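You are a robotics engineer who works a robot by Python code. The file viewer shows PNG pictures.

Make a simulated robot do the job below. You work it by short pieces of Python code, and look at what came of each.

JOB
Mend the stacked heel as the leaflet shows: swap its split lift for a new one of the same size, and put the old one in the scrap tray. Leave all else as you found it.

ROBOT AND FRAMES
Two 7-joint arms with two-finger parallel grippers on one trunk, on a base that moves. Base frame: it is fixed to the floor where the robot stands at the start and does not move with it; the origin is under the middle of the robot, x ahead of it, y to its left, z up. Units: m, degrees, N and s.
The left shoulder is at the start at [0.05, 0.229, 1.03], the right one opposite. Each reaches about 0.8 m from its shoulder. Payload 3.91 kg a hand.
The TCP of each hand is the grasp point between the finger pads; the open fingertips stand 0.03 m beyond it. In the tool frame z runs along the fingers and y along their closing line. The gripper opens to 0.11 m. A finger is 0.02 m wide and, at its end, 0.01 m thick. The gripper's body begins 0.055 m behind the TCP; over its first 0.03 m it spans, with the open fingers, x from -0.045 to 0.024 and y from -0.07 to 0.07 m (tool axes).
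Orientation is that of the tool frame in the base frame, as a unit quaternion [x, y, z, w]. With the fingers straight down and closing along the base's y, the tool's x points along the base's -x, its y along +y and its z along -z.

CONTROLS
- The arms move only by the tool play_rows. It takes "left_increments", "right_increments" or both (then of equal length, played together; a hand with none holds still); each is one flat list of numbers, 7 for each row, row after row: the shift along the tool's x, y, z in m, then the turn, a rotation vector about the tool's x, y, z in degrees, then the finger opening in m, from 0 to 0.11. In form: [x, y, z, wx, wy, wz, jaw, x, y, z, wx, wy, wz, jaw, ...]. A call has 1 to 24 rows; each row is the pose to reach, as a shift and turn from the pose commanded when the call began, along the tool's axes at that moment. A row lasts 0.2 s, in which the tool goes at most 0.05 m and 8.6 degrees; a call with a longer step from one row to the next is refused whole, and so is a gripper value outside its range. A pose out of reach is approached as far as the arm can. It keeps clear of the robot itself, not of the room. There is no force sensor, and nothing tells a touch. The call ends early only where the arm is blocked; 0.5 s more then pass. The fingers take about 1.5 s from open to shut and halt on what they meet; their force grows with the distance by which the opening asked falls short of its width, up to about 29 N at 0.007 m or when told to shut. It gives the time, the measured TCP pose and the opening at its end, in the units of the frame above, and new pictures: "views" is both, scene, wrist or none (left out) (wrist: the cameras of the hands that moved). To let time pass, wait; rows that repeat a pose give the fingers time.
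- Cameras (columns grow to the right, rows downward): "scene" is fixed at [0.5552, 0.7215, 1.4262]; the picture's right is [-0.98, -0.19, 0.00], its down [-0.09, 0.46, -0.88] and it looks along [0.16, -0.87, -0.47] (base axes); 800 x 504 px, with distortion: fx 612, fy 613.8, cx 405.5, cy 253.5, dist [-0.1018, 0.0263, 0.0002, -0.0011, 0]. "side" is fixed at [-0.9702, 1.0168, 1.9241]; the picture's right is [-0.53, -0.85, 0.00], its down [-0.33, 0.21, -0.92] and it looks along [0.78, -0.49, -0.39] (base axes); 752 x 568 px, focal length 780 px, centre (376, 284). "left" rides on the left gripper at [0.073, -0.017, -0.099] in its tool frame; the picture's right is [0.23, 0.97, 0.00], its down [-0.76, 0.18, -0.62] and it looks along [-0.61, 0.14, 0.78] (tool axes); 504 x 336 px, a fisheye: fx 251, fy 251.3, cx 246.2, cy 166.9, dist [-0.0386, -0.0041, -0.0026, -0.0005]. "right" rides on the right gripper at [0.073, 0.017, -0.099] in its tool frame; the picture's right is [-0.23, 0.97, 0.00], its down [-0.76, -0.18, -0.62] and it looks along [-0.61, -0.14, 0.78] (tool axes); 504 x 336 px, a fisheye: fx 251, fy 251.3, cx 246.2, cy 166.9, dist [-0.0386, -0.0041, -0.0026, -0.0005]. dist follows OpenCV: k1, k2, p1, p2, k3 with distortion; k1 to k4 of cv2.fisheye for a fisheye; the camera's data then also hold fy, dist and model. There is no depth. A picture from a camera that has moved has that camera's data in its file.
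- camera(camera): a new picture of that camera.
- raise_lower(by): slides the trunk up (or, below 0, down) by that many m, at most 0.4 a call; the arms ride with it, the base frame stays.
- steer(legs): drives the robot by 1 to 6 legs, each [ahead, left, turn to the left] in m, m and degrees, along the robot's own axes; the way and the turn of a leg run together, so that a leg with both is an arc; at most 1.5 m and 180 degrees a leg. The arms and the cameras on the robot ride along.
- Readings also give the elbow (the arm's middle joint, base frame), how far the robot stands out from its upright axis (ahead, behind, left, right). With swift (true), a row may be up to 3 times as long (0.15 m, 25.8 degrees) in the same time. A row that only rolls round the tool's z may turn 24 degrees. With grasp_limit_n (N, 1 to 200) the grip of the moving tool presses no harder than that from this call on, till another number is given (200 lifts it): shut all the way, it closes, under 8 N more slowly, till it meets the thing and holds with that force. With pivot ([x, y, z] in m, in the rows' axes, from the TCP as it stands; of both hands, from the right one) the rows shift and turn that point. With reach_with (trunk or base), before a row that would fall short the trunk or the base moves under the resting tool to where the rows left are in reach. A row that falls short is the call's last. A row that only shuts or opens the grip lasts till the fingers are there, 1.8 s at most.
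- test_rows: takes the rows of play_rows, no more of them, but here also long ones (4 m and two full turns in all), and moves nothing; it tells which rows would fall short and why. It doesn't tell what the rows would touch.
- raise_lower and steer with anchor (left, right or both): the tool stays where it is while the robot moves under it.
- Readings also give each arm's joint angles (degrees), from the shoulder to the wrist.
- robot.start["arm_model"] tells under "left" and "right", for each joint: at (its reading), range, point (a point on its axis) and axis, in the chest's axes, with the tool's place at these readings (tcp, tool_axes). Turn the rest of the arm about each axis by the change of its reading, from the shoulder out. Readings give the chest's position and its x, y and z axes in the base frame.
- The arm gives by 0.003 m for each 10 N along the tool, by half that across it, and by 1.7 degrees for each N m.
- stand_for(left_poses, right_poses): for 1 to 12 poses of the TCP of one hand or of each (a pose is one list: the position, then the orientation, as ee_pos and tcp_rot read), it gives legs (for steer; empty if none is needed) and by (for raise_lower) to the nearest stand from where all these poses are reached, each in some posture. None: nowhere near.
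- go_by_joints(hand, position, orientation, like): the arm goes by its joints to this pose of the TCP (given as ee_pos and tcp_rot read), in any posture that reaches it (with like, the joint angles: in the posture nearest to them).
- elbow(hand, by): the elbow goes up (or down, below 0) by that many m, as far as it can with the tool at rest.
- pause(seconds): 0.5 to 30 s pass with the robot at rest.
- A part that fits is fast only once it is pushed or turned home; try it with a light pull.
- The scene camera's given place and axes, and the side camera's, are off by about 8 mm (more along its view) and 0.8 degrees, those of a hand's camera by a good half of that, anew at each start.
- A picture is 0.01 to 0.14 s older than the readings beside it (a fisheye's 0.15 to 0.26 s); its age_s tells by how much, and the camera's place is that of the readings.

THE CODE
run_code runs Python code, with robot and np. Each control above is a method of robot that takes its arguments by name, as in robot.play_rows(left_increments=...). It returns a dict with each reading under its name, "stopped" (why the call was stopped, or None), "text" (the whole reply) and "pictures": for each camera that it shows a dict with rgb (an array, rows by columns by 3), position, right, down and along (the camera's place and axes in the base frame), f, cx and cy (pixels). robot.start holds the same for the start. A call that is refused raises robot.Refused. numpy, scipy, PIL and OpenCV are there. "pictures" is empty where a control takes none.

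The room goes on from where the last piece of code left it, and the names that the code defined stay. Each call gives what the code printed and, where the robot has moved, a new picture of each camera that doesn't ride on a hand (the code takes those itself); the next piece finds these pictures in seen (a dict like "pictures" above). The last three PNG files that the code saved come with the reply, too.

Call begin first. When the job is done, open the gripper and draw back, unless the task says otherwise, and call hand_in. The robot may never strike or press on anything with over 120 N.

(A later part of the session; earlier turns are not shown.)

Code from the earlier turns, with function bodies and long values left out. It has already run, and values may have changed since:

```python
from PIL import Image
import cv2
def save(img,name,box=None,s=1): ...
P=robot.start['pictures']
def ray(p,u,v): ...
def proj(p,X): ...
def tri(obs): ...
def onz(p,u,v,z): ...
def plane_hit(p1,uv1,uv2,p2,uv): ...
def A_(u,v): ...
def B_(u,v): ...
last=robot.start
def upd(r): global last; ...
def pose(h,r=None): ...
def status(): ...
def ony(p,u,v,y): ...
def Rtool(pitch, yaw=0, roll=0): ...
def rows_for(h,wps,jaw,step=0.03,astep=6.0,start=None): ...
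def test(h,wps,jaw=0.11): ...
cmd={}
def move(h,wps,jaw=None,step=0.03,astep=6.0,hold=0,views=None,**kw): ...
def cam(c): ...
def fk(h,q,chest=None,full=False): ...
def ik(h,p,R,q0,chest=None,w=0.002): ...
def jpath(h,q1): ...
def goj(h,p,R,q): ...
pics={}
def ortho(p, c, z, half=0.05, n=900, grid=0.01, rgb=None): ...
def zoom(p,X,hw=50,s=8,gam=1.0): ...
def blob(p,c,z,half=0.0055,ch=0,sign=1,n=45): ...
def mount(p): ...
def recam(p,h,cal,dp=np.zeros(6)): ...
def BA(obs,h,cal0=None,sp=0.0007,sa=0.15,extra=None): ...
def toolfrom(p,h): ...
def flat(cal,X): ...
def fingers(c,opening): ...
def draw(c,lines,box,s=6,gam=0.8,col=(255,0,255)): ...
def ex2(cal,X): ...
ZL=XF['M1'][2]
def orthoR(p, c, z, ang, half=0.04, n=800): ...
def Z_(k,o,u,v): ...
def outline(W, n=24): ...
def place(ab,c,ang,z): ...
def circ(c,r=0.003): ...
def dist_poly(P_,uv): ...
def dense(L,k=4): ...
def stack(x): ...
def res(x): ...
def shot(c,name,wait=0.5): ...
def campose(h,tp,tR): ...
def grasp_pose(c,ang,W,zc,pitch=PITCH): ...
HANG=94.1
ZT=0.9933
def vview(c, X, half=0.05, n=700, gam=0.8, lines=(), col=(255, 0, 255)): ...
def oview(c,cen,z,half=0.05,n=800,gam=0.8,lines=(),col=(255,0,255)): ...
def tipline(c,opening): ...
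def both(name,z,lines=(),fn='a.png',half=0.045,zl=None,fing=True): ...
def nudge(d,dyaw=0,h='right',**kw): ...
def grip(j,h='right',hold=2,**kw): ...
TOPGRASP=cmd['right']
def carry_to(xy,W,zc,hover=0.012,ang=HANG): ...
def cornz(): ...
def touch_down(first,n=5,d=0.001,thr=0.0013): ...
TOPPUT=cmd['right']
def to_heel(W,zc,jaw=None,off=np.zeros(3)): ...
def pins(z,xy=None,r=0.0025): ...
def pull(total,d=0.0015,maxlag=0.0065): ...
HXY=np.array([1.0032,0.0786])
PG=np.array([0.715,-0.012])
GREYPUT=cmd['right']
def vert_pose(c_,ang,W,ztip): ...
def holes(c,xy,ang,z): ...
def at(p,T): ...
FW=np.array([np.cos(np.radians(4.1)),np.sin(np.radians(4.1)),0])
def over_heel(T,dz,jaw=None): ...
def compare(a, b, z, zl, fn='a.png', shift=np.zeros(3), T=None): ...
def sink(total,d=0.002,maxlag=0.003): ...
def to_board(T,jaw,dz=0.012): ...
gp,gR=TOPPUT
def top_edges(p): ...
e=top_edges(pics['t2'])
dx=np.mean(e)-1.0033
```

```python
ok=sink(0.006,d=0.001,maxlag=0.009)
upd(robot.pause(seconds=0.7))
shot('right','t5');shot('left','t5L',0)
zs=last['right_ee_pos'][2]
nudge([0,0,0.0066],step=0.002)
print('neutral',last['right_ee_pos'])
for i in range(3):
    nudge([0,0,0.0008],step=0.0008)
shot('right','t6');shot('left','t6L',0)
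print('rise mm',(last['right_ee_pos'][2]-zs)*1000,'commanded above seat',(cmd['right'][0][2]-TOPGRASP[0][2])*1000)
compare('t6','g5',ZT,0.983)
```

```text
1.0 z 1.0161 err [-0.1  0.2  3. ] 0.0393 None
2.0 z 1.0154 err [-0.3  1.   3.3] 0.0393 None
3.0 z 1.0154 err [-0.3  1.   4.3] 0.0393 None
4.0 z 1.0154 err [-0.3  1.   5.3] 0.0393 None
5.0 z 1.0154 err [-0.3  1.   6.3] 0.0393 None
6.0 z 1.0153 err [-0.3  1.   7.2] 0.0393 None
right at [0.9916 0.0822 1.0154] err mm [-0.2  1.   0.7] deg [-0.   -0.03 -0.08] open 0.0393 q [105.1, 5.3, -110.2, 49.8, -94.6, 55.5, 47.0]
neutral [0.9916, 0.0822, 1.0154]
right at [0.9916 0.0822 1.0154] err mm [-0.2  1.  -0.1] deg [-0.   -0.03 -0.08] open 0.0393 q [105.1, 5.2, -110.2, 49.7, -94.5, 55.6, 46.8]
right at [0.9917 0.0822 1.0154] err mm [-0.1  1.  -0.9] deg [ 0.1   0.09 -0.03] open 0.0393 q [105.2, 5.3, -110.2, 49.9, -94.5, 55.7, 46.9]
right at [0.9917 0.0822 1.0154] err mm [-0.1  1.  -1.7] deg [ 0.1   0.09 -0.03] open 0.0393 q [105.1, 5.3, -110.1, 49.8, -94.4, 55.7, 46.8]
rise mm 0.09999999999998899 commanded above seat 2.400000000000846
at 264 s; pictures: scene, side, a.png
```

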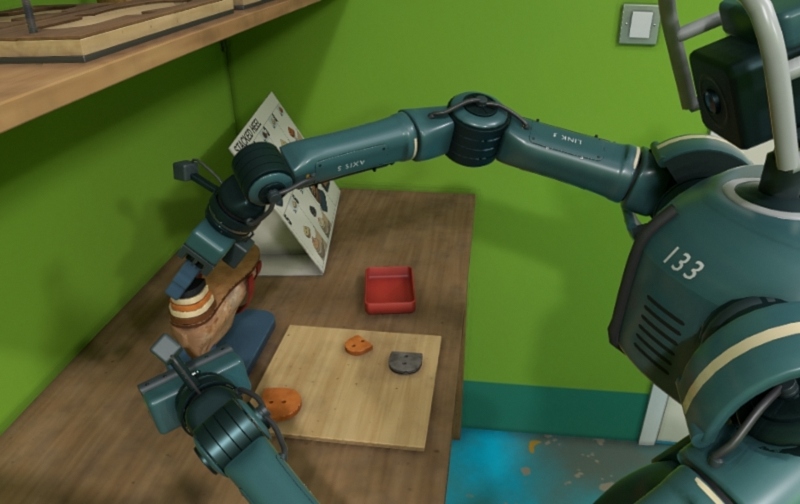

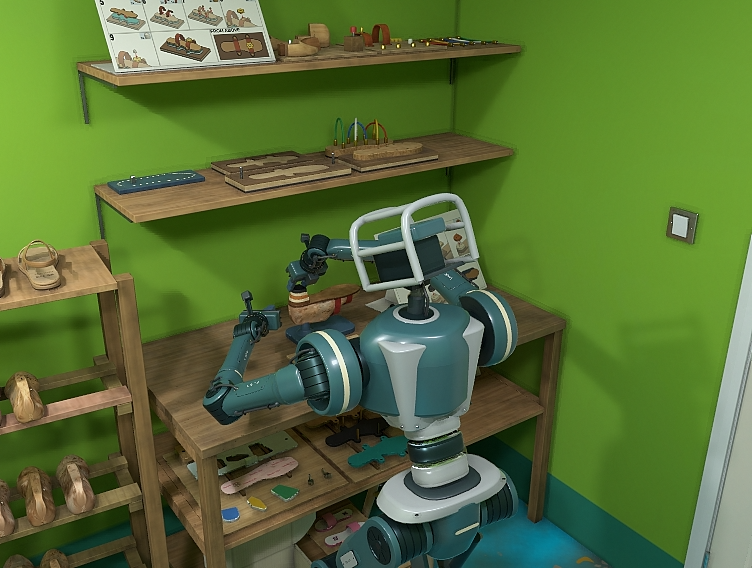

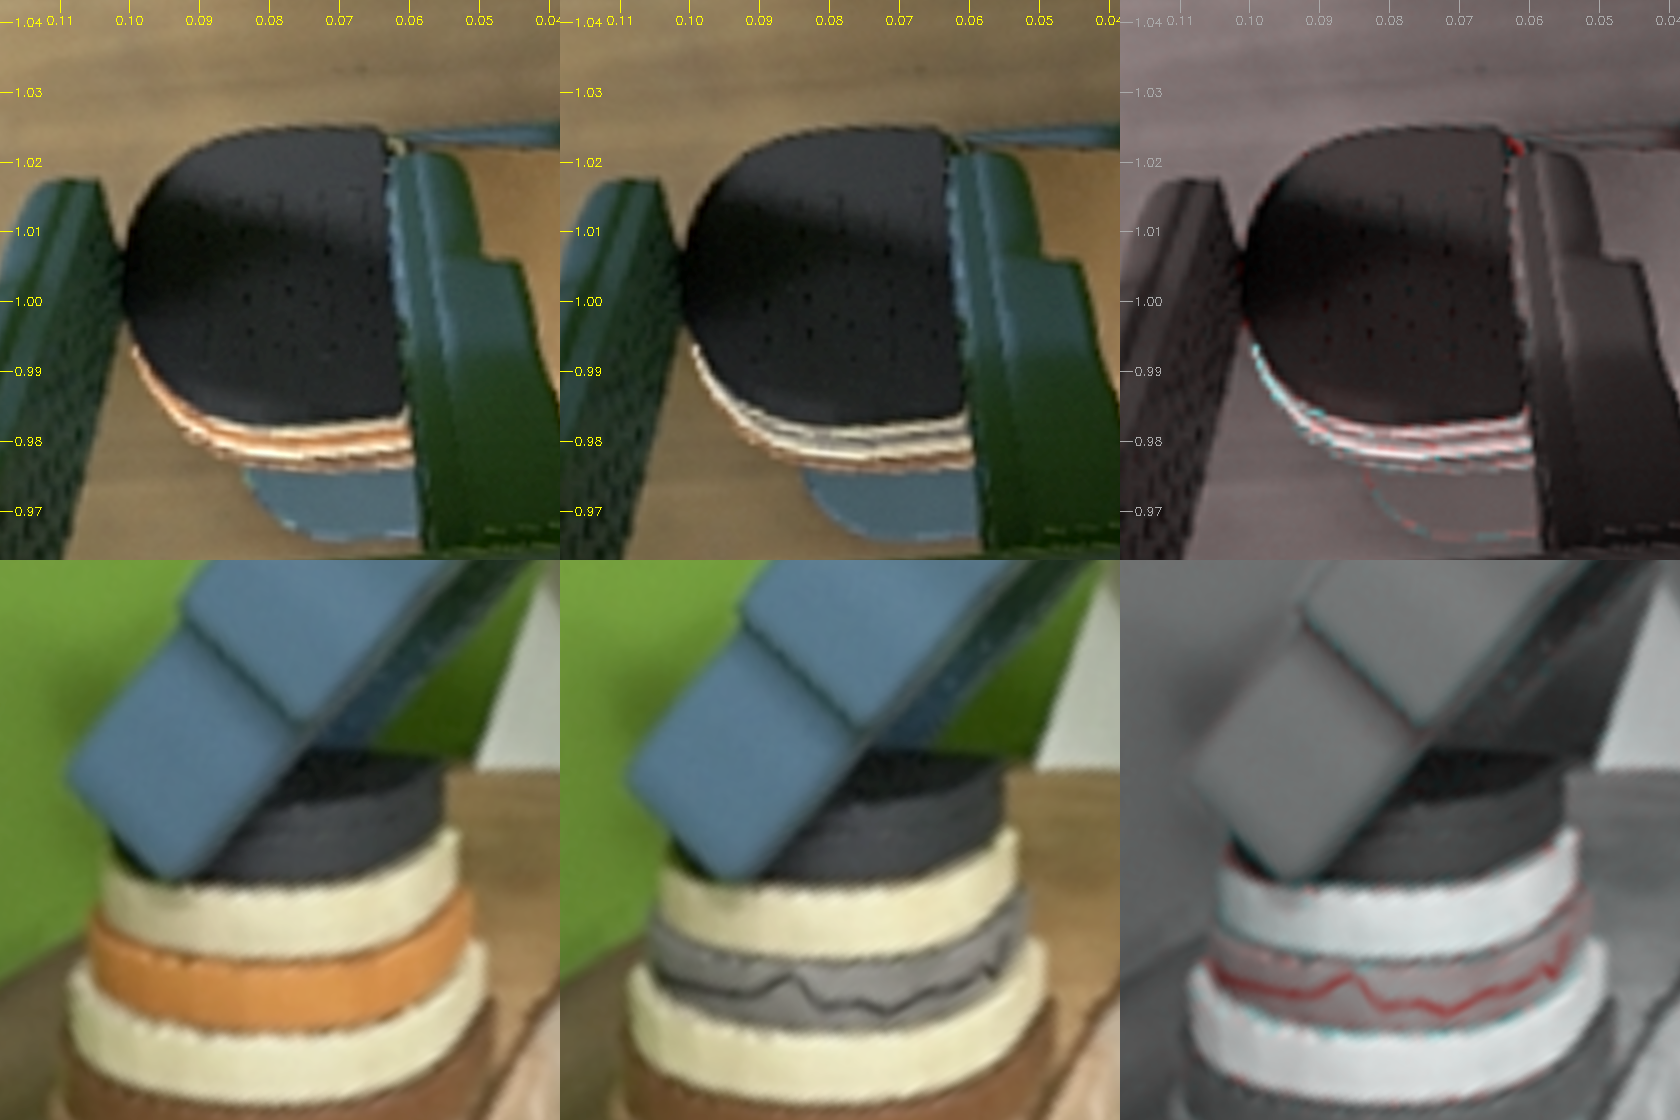

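```python
nudge([0,0,-0.0064],step=0.0015)
nudge([0,0,0.004],step=0.002)
grip(0.060)
nudge([0,0,0.04],step=0.008)
shot('right','t7');shot('left','t7L',0)
cl=pics['L0']['c'];ca=dict(cl);ca['rgb']=pics['t7L']['rgb']
A=vview(ca,[*HXY,0.972],0.045,n=560);B=vview(cl,[*HXY,0.972],0.045,n=560)
save(np.hstack([A,B,np.stack([A.mean(2),B.mean(2),B.mean(2)],2).astype(np.uint8)]),'b.png')
gR=GREYPUT[1]
wp=[(np.r_[0.88,0.06,1.055],gR),(np.r_[0.76,-0.2,0.96],gR)]
t=test('right',wp+[(np.r_[0.76,-0.21,0.855],gR)])
move('right',wp,step=0.02,jaw=0.11)
c=shot('right','tr1')
move('right',(np.r_[0.72,-0.15,0.94],gR),step=0.02)
c2=shot('right','tr2')
save(np.hstack([oview(x,(0.77,-0.21),0.843,0.1) for x in (c,c2)]),'a.png')
```

```text
right at [0.9917 0.0822 1.0154] err mm [-0.1  1.   4.7] deg [-0.04 -0.03  0.03] open 0.0393 q [105.0, 5.2, -110.1, 49.6, -94.4, 55.6, 46.6]
right at [0.9916 0.0822 1.0154] err mm [-0.2  1.   0.7] deg [-0.04 -0.03  0.03] open 0.0393 q [105.1, 5.4, -110.1, 49.9, -94.6, 55.6, 46.9]
right at [0.9916 0.0822 1.0154] err mm [-0.2  1.   0.7] deg [-0.04 -0.03  0.03] open 0.06 q [105.1, 5.4, -110.1, 49.9, -94.6, 55.6, 46.9]
right at [0.9922 0.0816 1.0562] err mm [0.4 0.4 1.5] deg [-0.04 -0.03  0.03] open 0.06 q [107.8, 4.4, -107.7, 46.7, -92.0, 59.2, 42.7]
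every row is in reach
right at [ 0.7598 -0.1997  0.9602] err mm [-0.2  0.3  0.2] deg [ 0.01 -0.28 -0.07] open 0.1101 q [119.5, 77.8, -121.4, 123.1, -116.2, 55.5, 50.2]
right at [ 0.7207 -0.1508  0.9413] err mm [ 0.7 -0.8  1.3] deg [-0.1  -0.28 -0.11] open 0.1101 q [115.4, 75.4, -121.0, 134.2, -126.6, 60.1, 66.0]
at 277 s; pictures: scene, side, b.png, a.png
```

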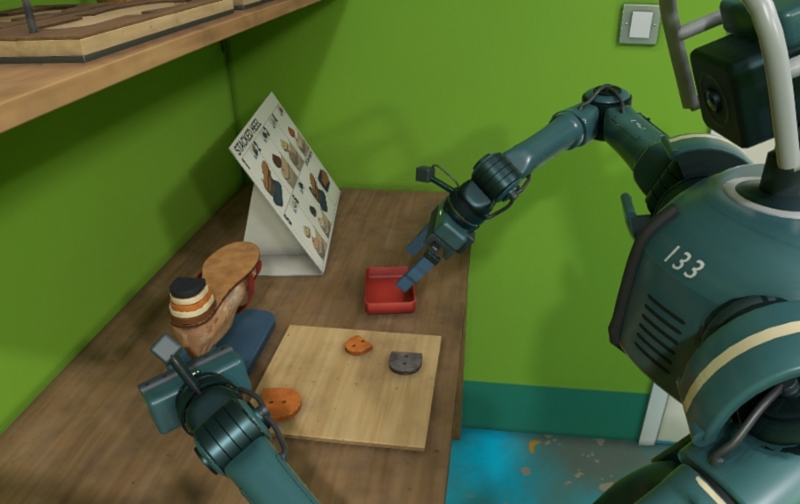

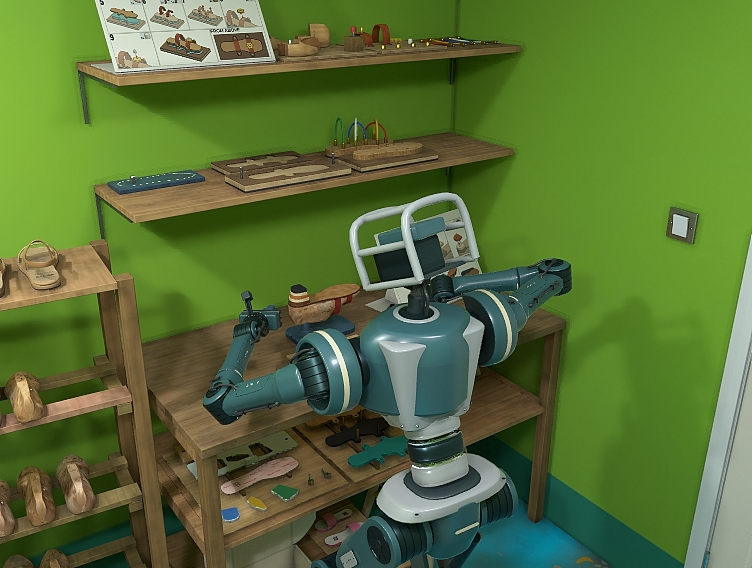

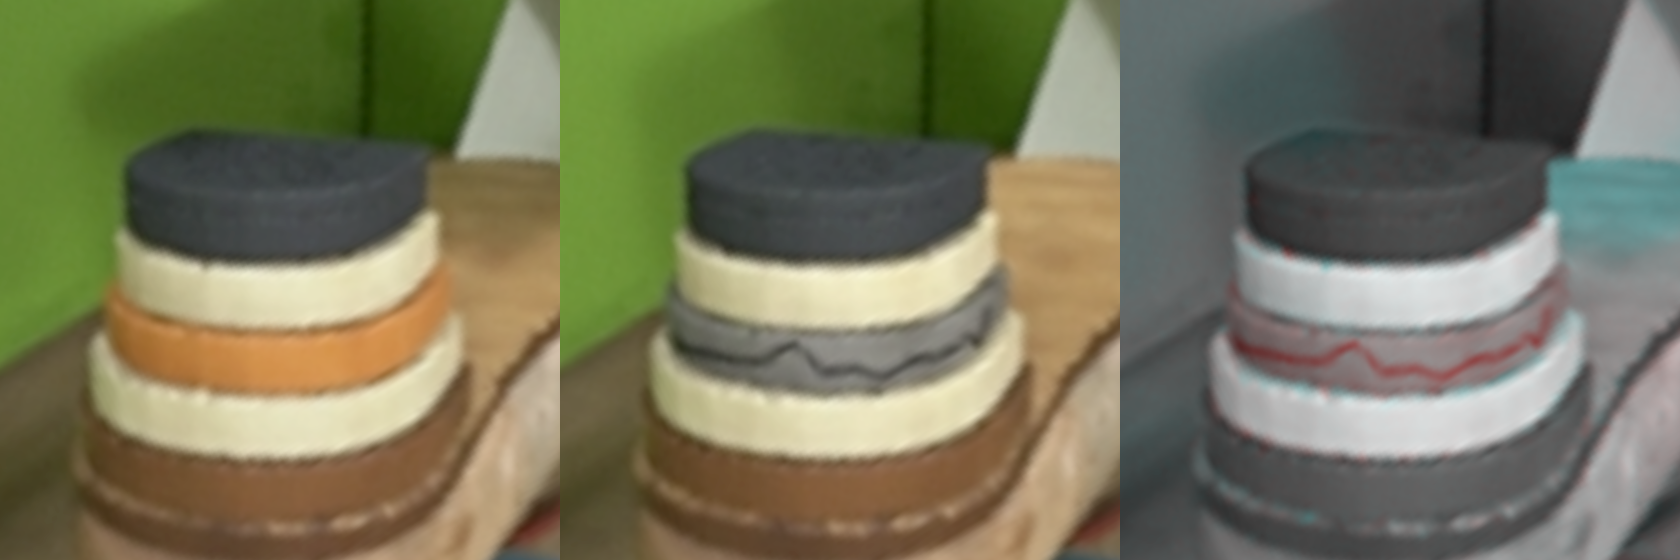

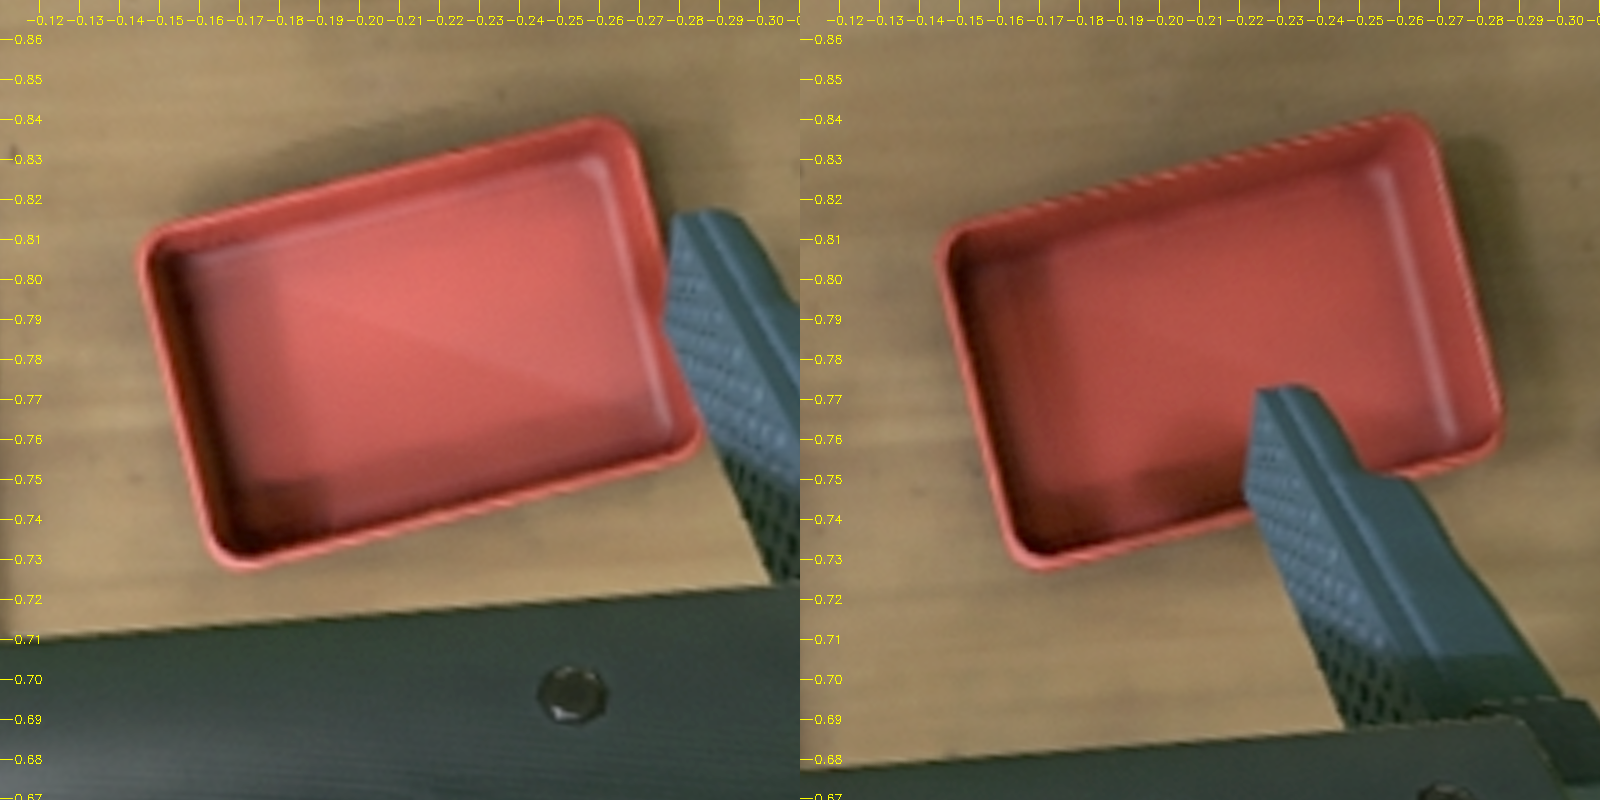

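```python
gp,gR=GREYPUT
move('right',[(np.r_[gp[:2],0.93],gR),(gp+[0,0,0.025],gR)],step=0.02,jaw=0.064)
move('right',(gp+[0,0,0.0],gR),step=0.006)
c=shot('right','s1');m,a=holes(c,PG,HANG,ZL)
d=grasp_pose(m,a,0.05,0.84)[0]-c['tool'][0];print(d[:2]*1000)
if np.linalg.norm(d[:2])<0.004:
    nudge([d[0]*0.7,d[1]*0.7,0])
    grip(0.0,hold=1)
    if 0.043<last['right_opening']<0.047:
        nudge([0,0,0.06],step=0.012)
        TXY=np.array([0.785,-0.2195])
        tp_,tR_=grasp_pose(TXY,105,0.05,0.85)
        move('right',(np.r_[tp_[:2],cmd['right'][0][2]],tR_),step=0.02)
        move('right',(tp_,tR_),step=0.01)
        c=shot('right','s2');save(oview(c,(0.78,-0.215),0.844,0.09),'a.png')
```

```text
right at [ 0.7025 -0.0099  0.8843] err mm [ 0.1 -0.9 -0.2] deg [-0.03 -0.28  0.03] open 0.0637 q [102.5, 42.3, -119.4, 134.7, -140.8, 72.4, 102.4]
right at [ 0.7031 -0.0093  0.8595] err mm [ 0.7 -0.3 -0. ] deg [-0.03 -0.28  0.03] open 0.0637 q [99.5, 40.9, -121.8, 133.0, -145.5, 71.6, 104.9]
holes mid [ 0.7133 -0.012   0.8356] ang 96.14 spacing 17.84 contrast 31.0 65.0
[-2.0292 -0.3411]
right at [ 0.7027 -0.0104  0.8595] err mm [ 1.7 -1.2 -0. ] deg [ 0.01 -0.28 -0.07] open 0.0637 q [99.5, 41.2, -121.9, 133.3, -145.6, 71.6, 104.8]
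right at [ 0.7021 -0.0101  0.86  ] err mm [ 1.1 -0.9  0.5] deg [-0.03 -0.28  0.03] open 0.045 q [99.4, 41.1, -121.8, 133.3, -145.6, 71.7, 104.8]
right at [ 0.7019 -0.0115  0.92  ] err mm [ 0.9 -2.3  0.5] deg [-0.03 -0.28  0.03] open 0.045 q [108.5, 43.9, -116.7, 136.2, -132.8, 72.8, 99.1]
right at [ 0.7726 -0.2193  0.9208] err mm [ 0.5 -0.4  1.3] deg [0.11 0.15 0.09] open 0.045 q [110.8, 80.2, -119.3, 115.8, -108.8, 43.9, 28.8]
right at [ 0.7733 -0.2198  0.8812] err mm [ 1.2 -0.9  1.8] deg [0.08 0.14 0.2 ] open 0.0453 q [105.0, 78.6, -120.9, 114.2, -115.3, 37.9, 33.1]
at 289 s; pictures: scene, side, a.png
```

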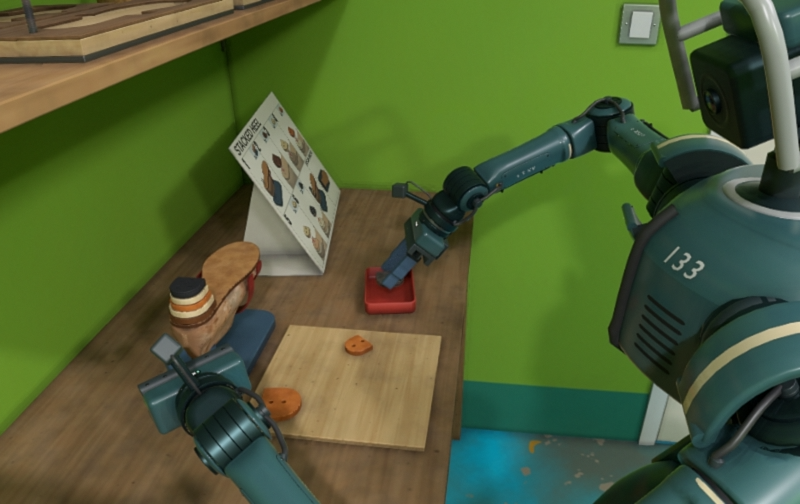

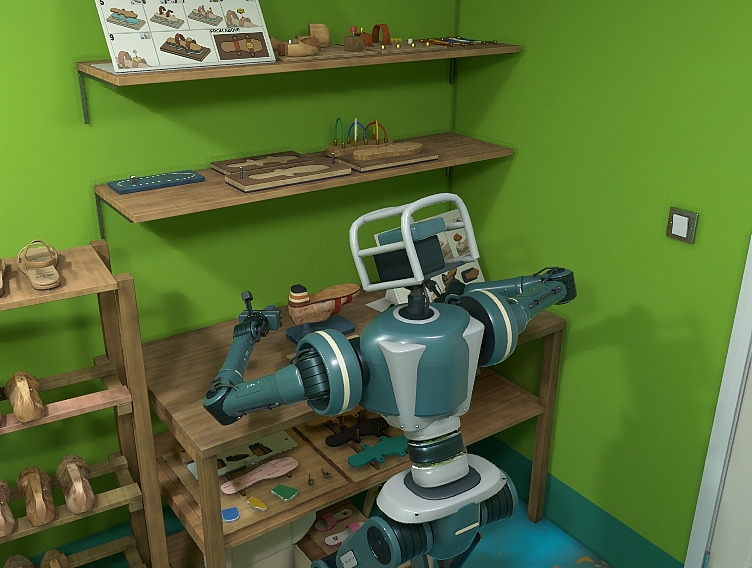

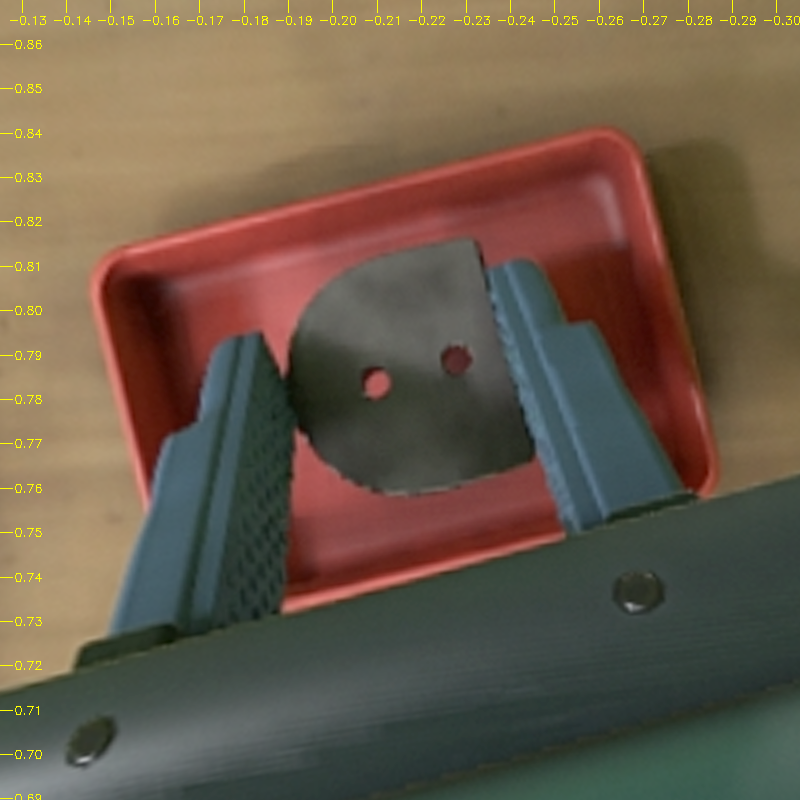

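```python
nudge([0,0,-0.017],step=0.004)
ok=sink(0.012,d=0.0015,maxlag=0.0026)
print(cornz(),last['right_elbow'])
```

```text
right at [ 0.7723 -0.2205  0.8622] err mm [ 0.2 -1.6 -0.2] deg [0.01 0.13 0.05] open 0.0451 q [102.3, 77.8, -121.4, 113.2, -118.3, 35.4, 35.2]
1.5 z 0.8614 err [ 0.7 -0.9  0.5] 0.0451 None
3.0 z 0.8607 err [ 0.1 -1.4  1.3] 0.0451 None
4.5 z 0.8595 err [ 1.  -0.9  1.6] 0.0451 None
6.0 z 0.8582 err [ 1.  -0.5  1.8] 0.0451 None
7.5 z 0.8567 err [ 0.6 -0.8  1.8] 0.0451 None
9.0 z 0.8548 err [-0.2 -0.   1.4] 0.0451 None
10.5 z 0.8544 err [-0.1 -0.   2.5] 0.0451 None
12.0 z 0.8543 err [-0.2 -0.   3.9] 0.0451 None
[ 0.7832 -0.2159  0.8249] [0.4169, -0.4012, 1.1073]
at 295 s; pictures: scene, side
```

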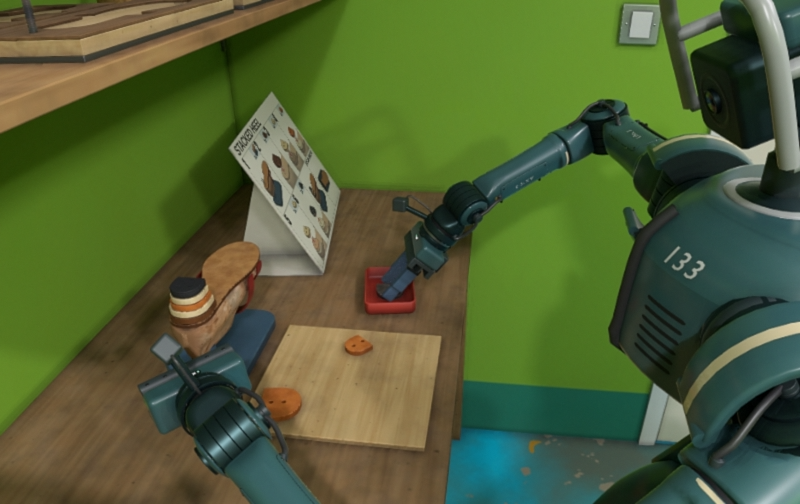

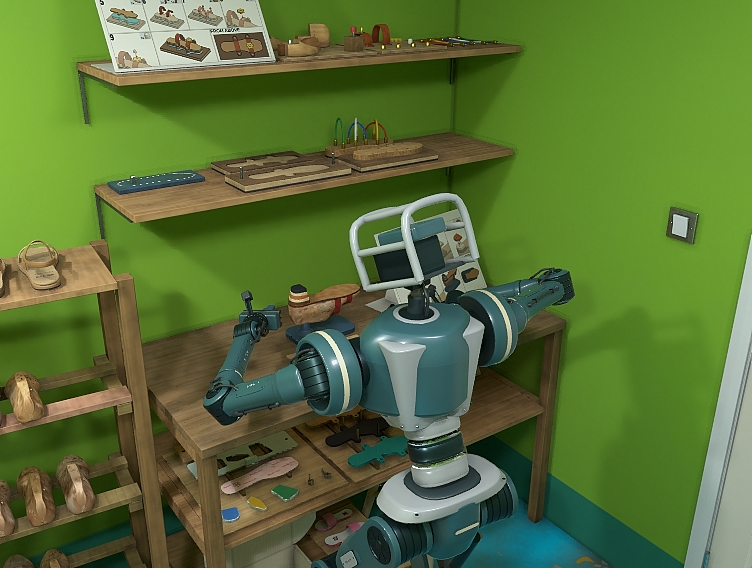

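```python
nudge([0,0,0.003])
grip(0.060)
nudge([0,0,0.07],step=0.01)
c=shot('right','e1');save(oview(c,(0.78,-0.215),0.835,0.09),'b.png')
move('right',([0.78,-0.15,1.08],Rtool(50,10,180)),jaw=0.11,step=0.025)
move('left',[([0.88,0.29,1.02],Rtool(70,-35,178))],step=0.02)
move('left',[([0.82,0.36,1.08],Rtool(55,-15,180))],jaw=0.11,step=0.02,hold=4)
upd(robot.steer(legs=[[-0.27,0,0]]));cmd.clear()
upd(robot.pause(seconds=1.0))
e=cam('scene');box=(140,70,480,470)
A=np.array(Image.fromarray(P['scene']['rgb']).crop(box).resize((816,960),Image.LANCZOS));B=np.array(Image.fromarray(e['rgb']).crop(box).resize((816,960),Image.LANCZOS))
save(np.hstack([A,B]),'a.png');status()
```

```text
right at [ 0.7718 -0.2205  0.8554] err mm [-0.3 -1.6  2. ] deg [0.17 0.26 0.24] open 0.0451 q [100.9, 77.5, -121.5, 113.0, -120.2, 34.3, 36.6]
right at [ 0.7717 -0.2206  0.8553] err mm [-0.4 -1.7  1.9] deg [0.17 0.26 0.24] open 0.0601 q [100.9, 77.6, -121.5, 113.0, -120.1, 34.3, 36.6]
right at [ 0.7732 -0.2187  0.9251] err mm [1.1 0.2 1.7] deg [0.17 0.26 0.24] open 0.0601 q [107.7, 80.2, -115.0, 115.7, -108.4, 45.2, 28.3]
right at [ 0.7793 -0.1505  1.0821] err mm [-0.7 -0.5  2.1] deg [-0.25  0.09  0.02] open 0.1099 q [124.7, 71.4, -107.6, 121.6, -107.2, 60.3, 46.9]
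left at [0.8807 0.2921 1.0215] err mm [0.7 2.1 1.5] deg [ 0.08 -0.25  0.22] open 0.0 q [54.3, 46.9, -44.3, 104.1, -122.3, 42.6, 13.9]
left at [0.8214 0.3596 1.0793] err mm [ 1.4 -0.4 -0.7] deg [ 0.1  -0.31  0.04] open 0.1099 q [65.1, 54.1, -41.0, 116.6, -124.6, 76.5, 34.8]
time_s 306.7
left_ee_pos [0.5437, 0.3589, 1.079]
left_tcp_rot [0.878, -0.115, 0.461, 0.058]
left_opening 0.1099
left_joint angles [65.0, 54.1, -41.0, 116.6, -124.6, 76.4, 34.8]
left_elbow [0.2289, 0.6004, 1.0316]
right_ee_pos [0.5032, -0.151, 1.0825]
right_tcp_rot [0.903, 0.082, 0.42, -0.035]
right_opening 0.1099
right_joint angles [124.6, 71.5, -107.6, 121.7, -107.2, 60.2, 46.9]
right_elbow [0.1572, -0.3904, 1.1569]
robot x, y, heading [0.0044, 0.1222, 0.3]
stands out [0.588, 0.295, 0.546, 0.583]
chest position [0.0037, 0.1253, 1.0989]
at 307 s; pictures: scene, side, b.png, a.png
```

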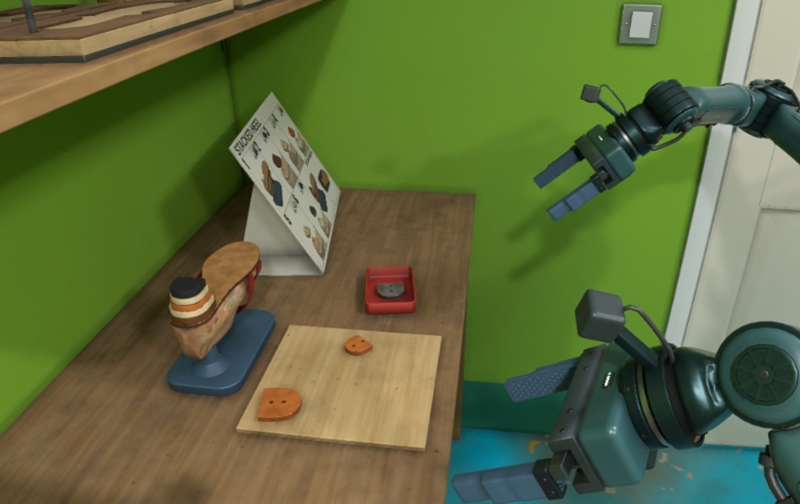

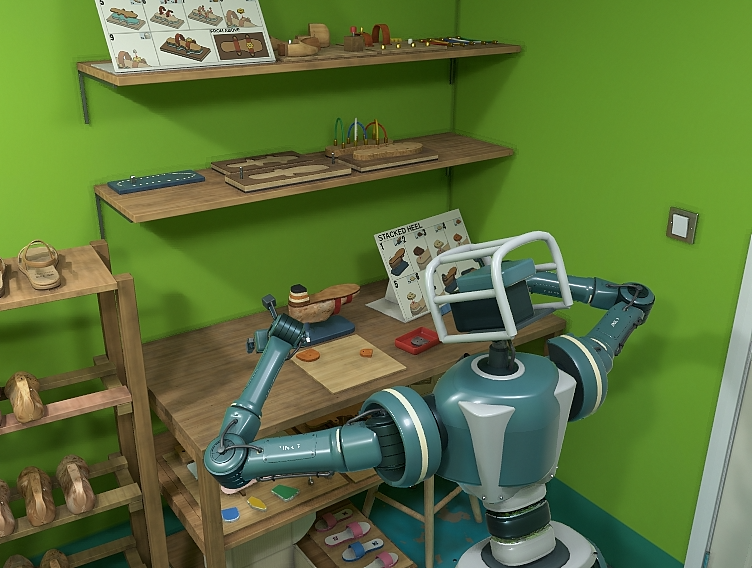

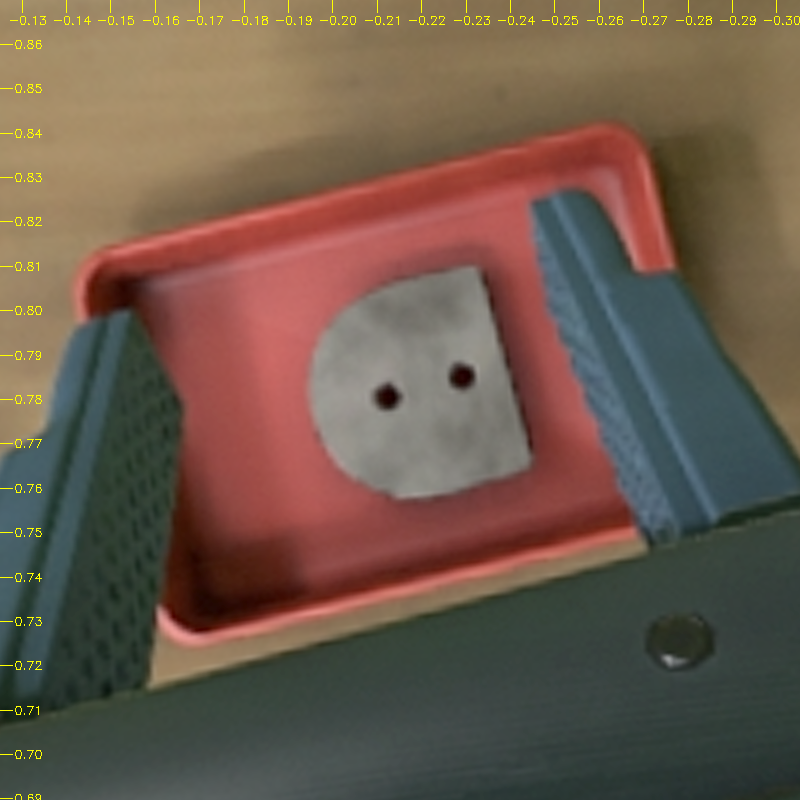

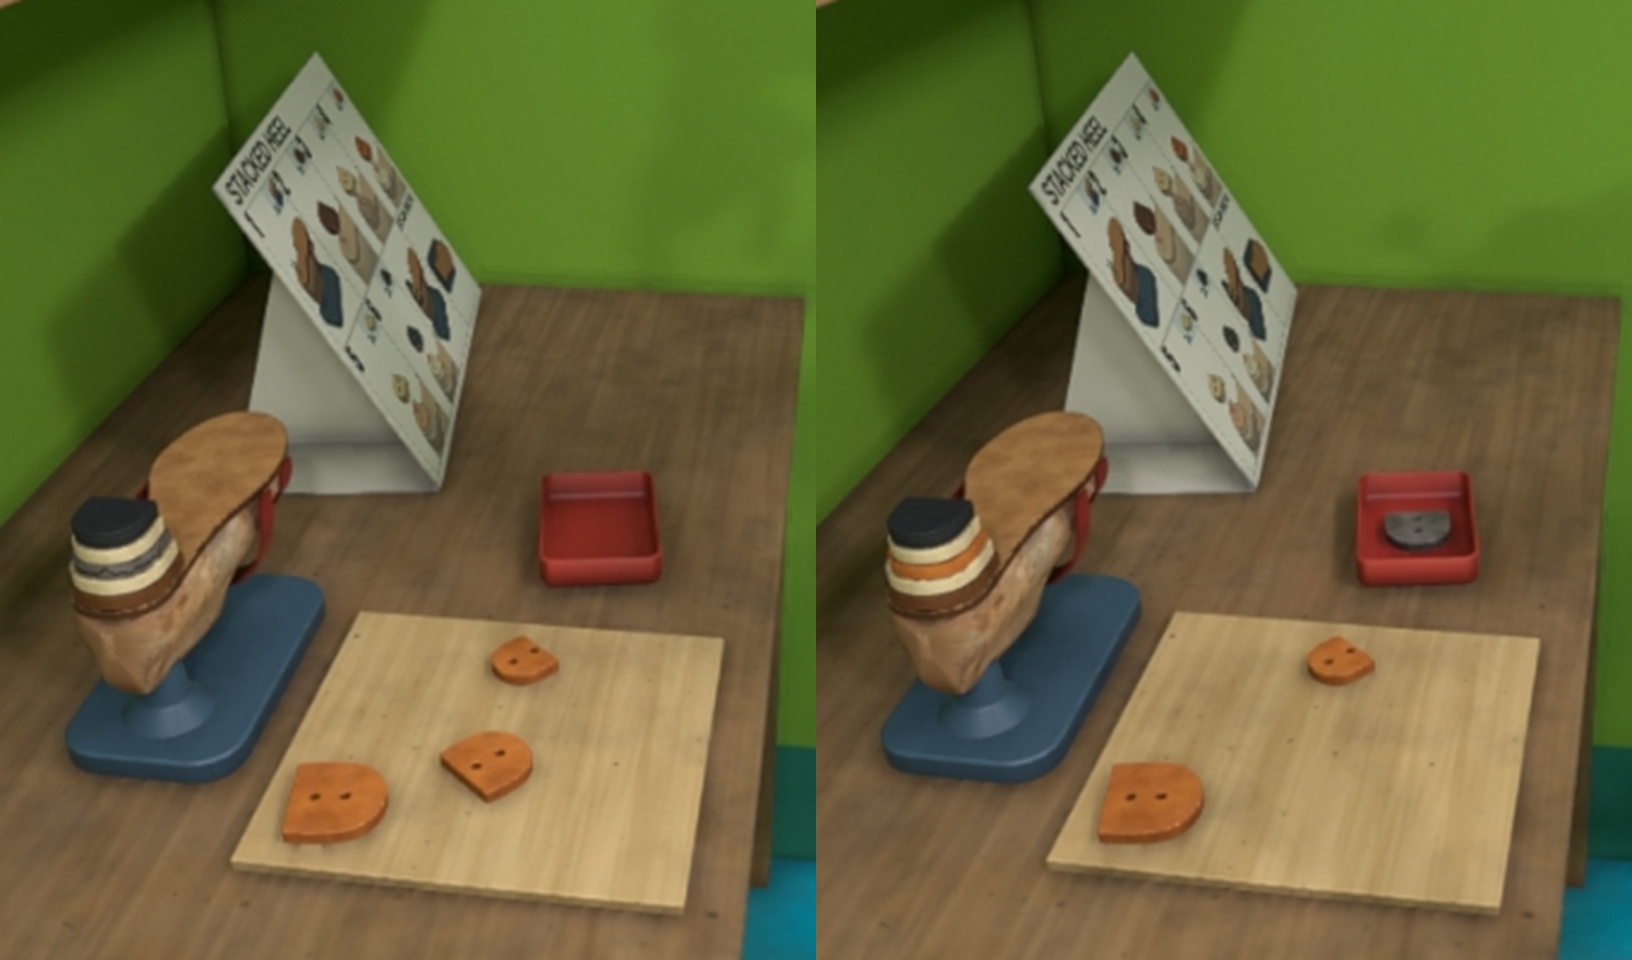

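Request:
hand_in()

```text
Handed in.
```

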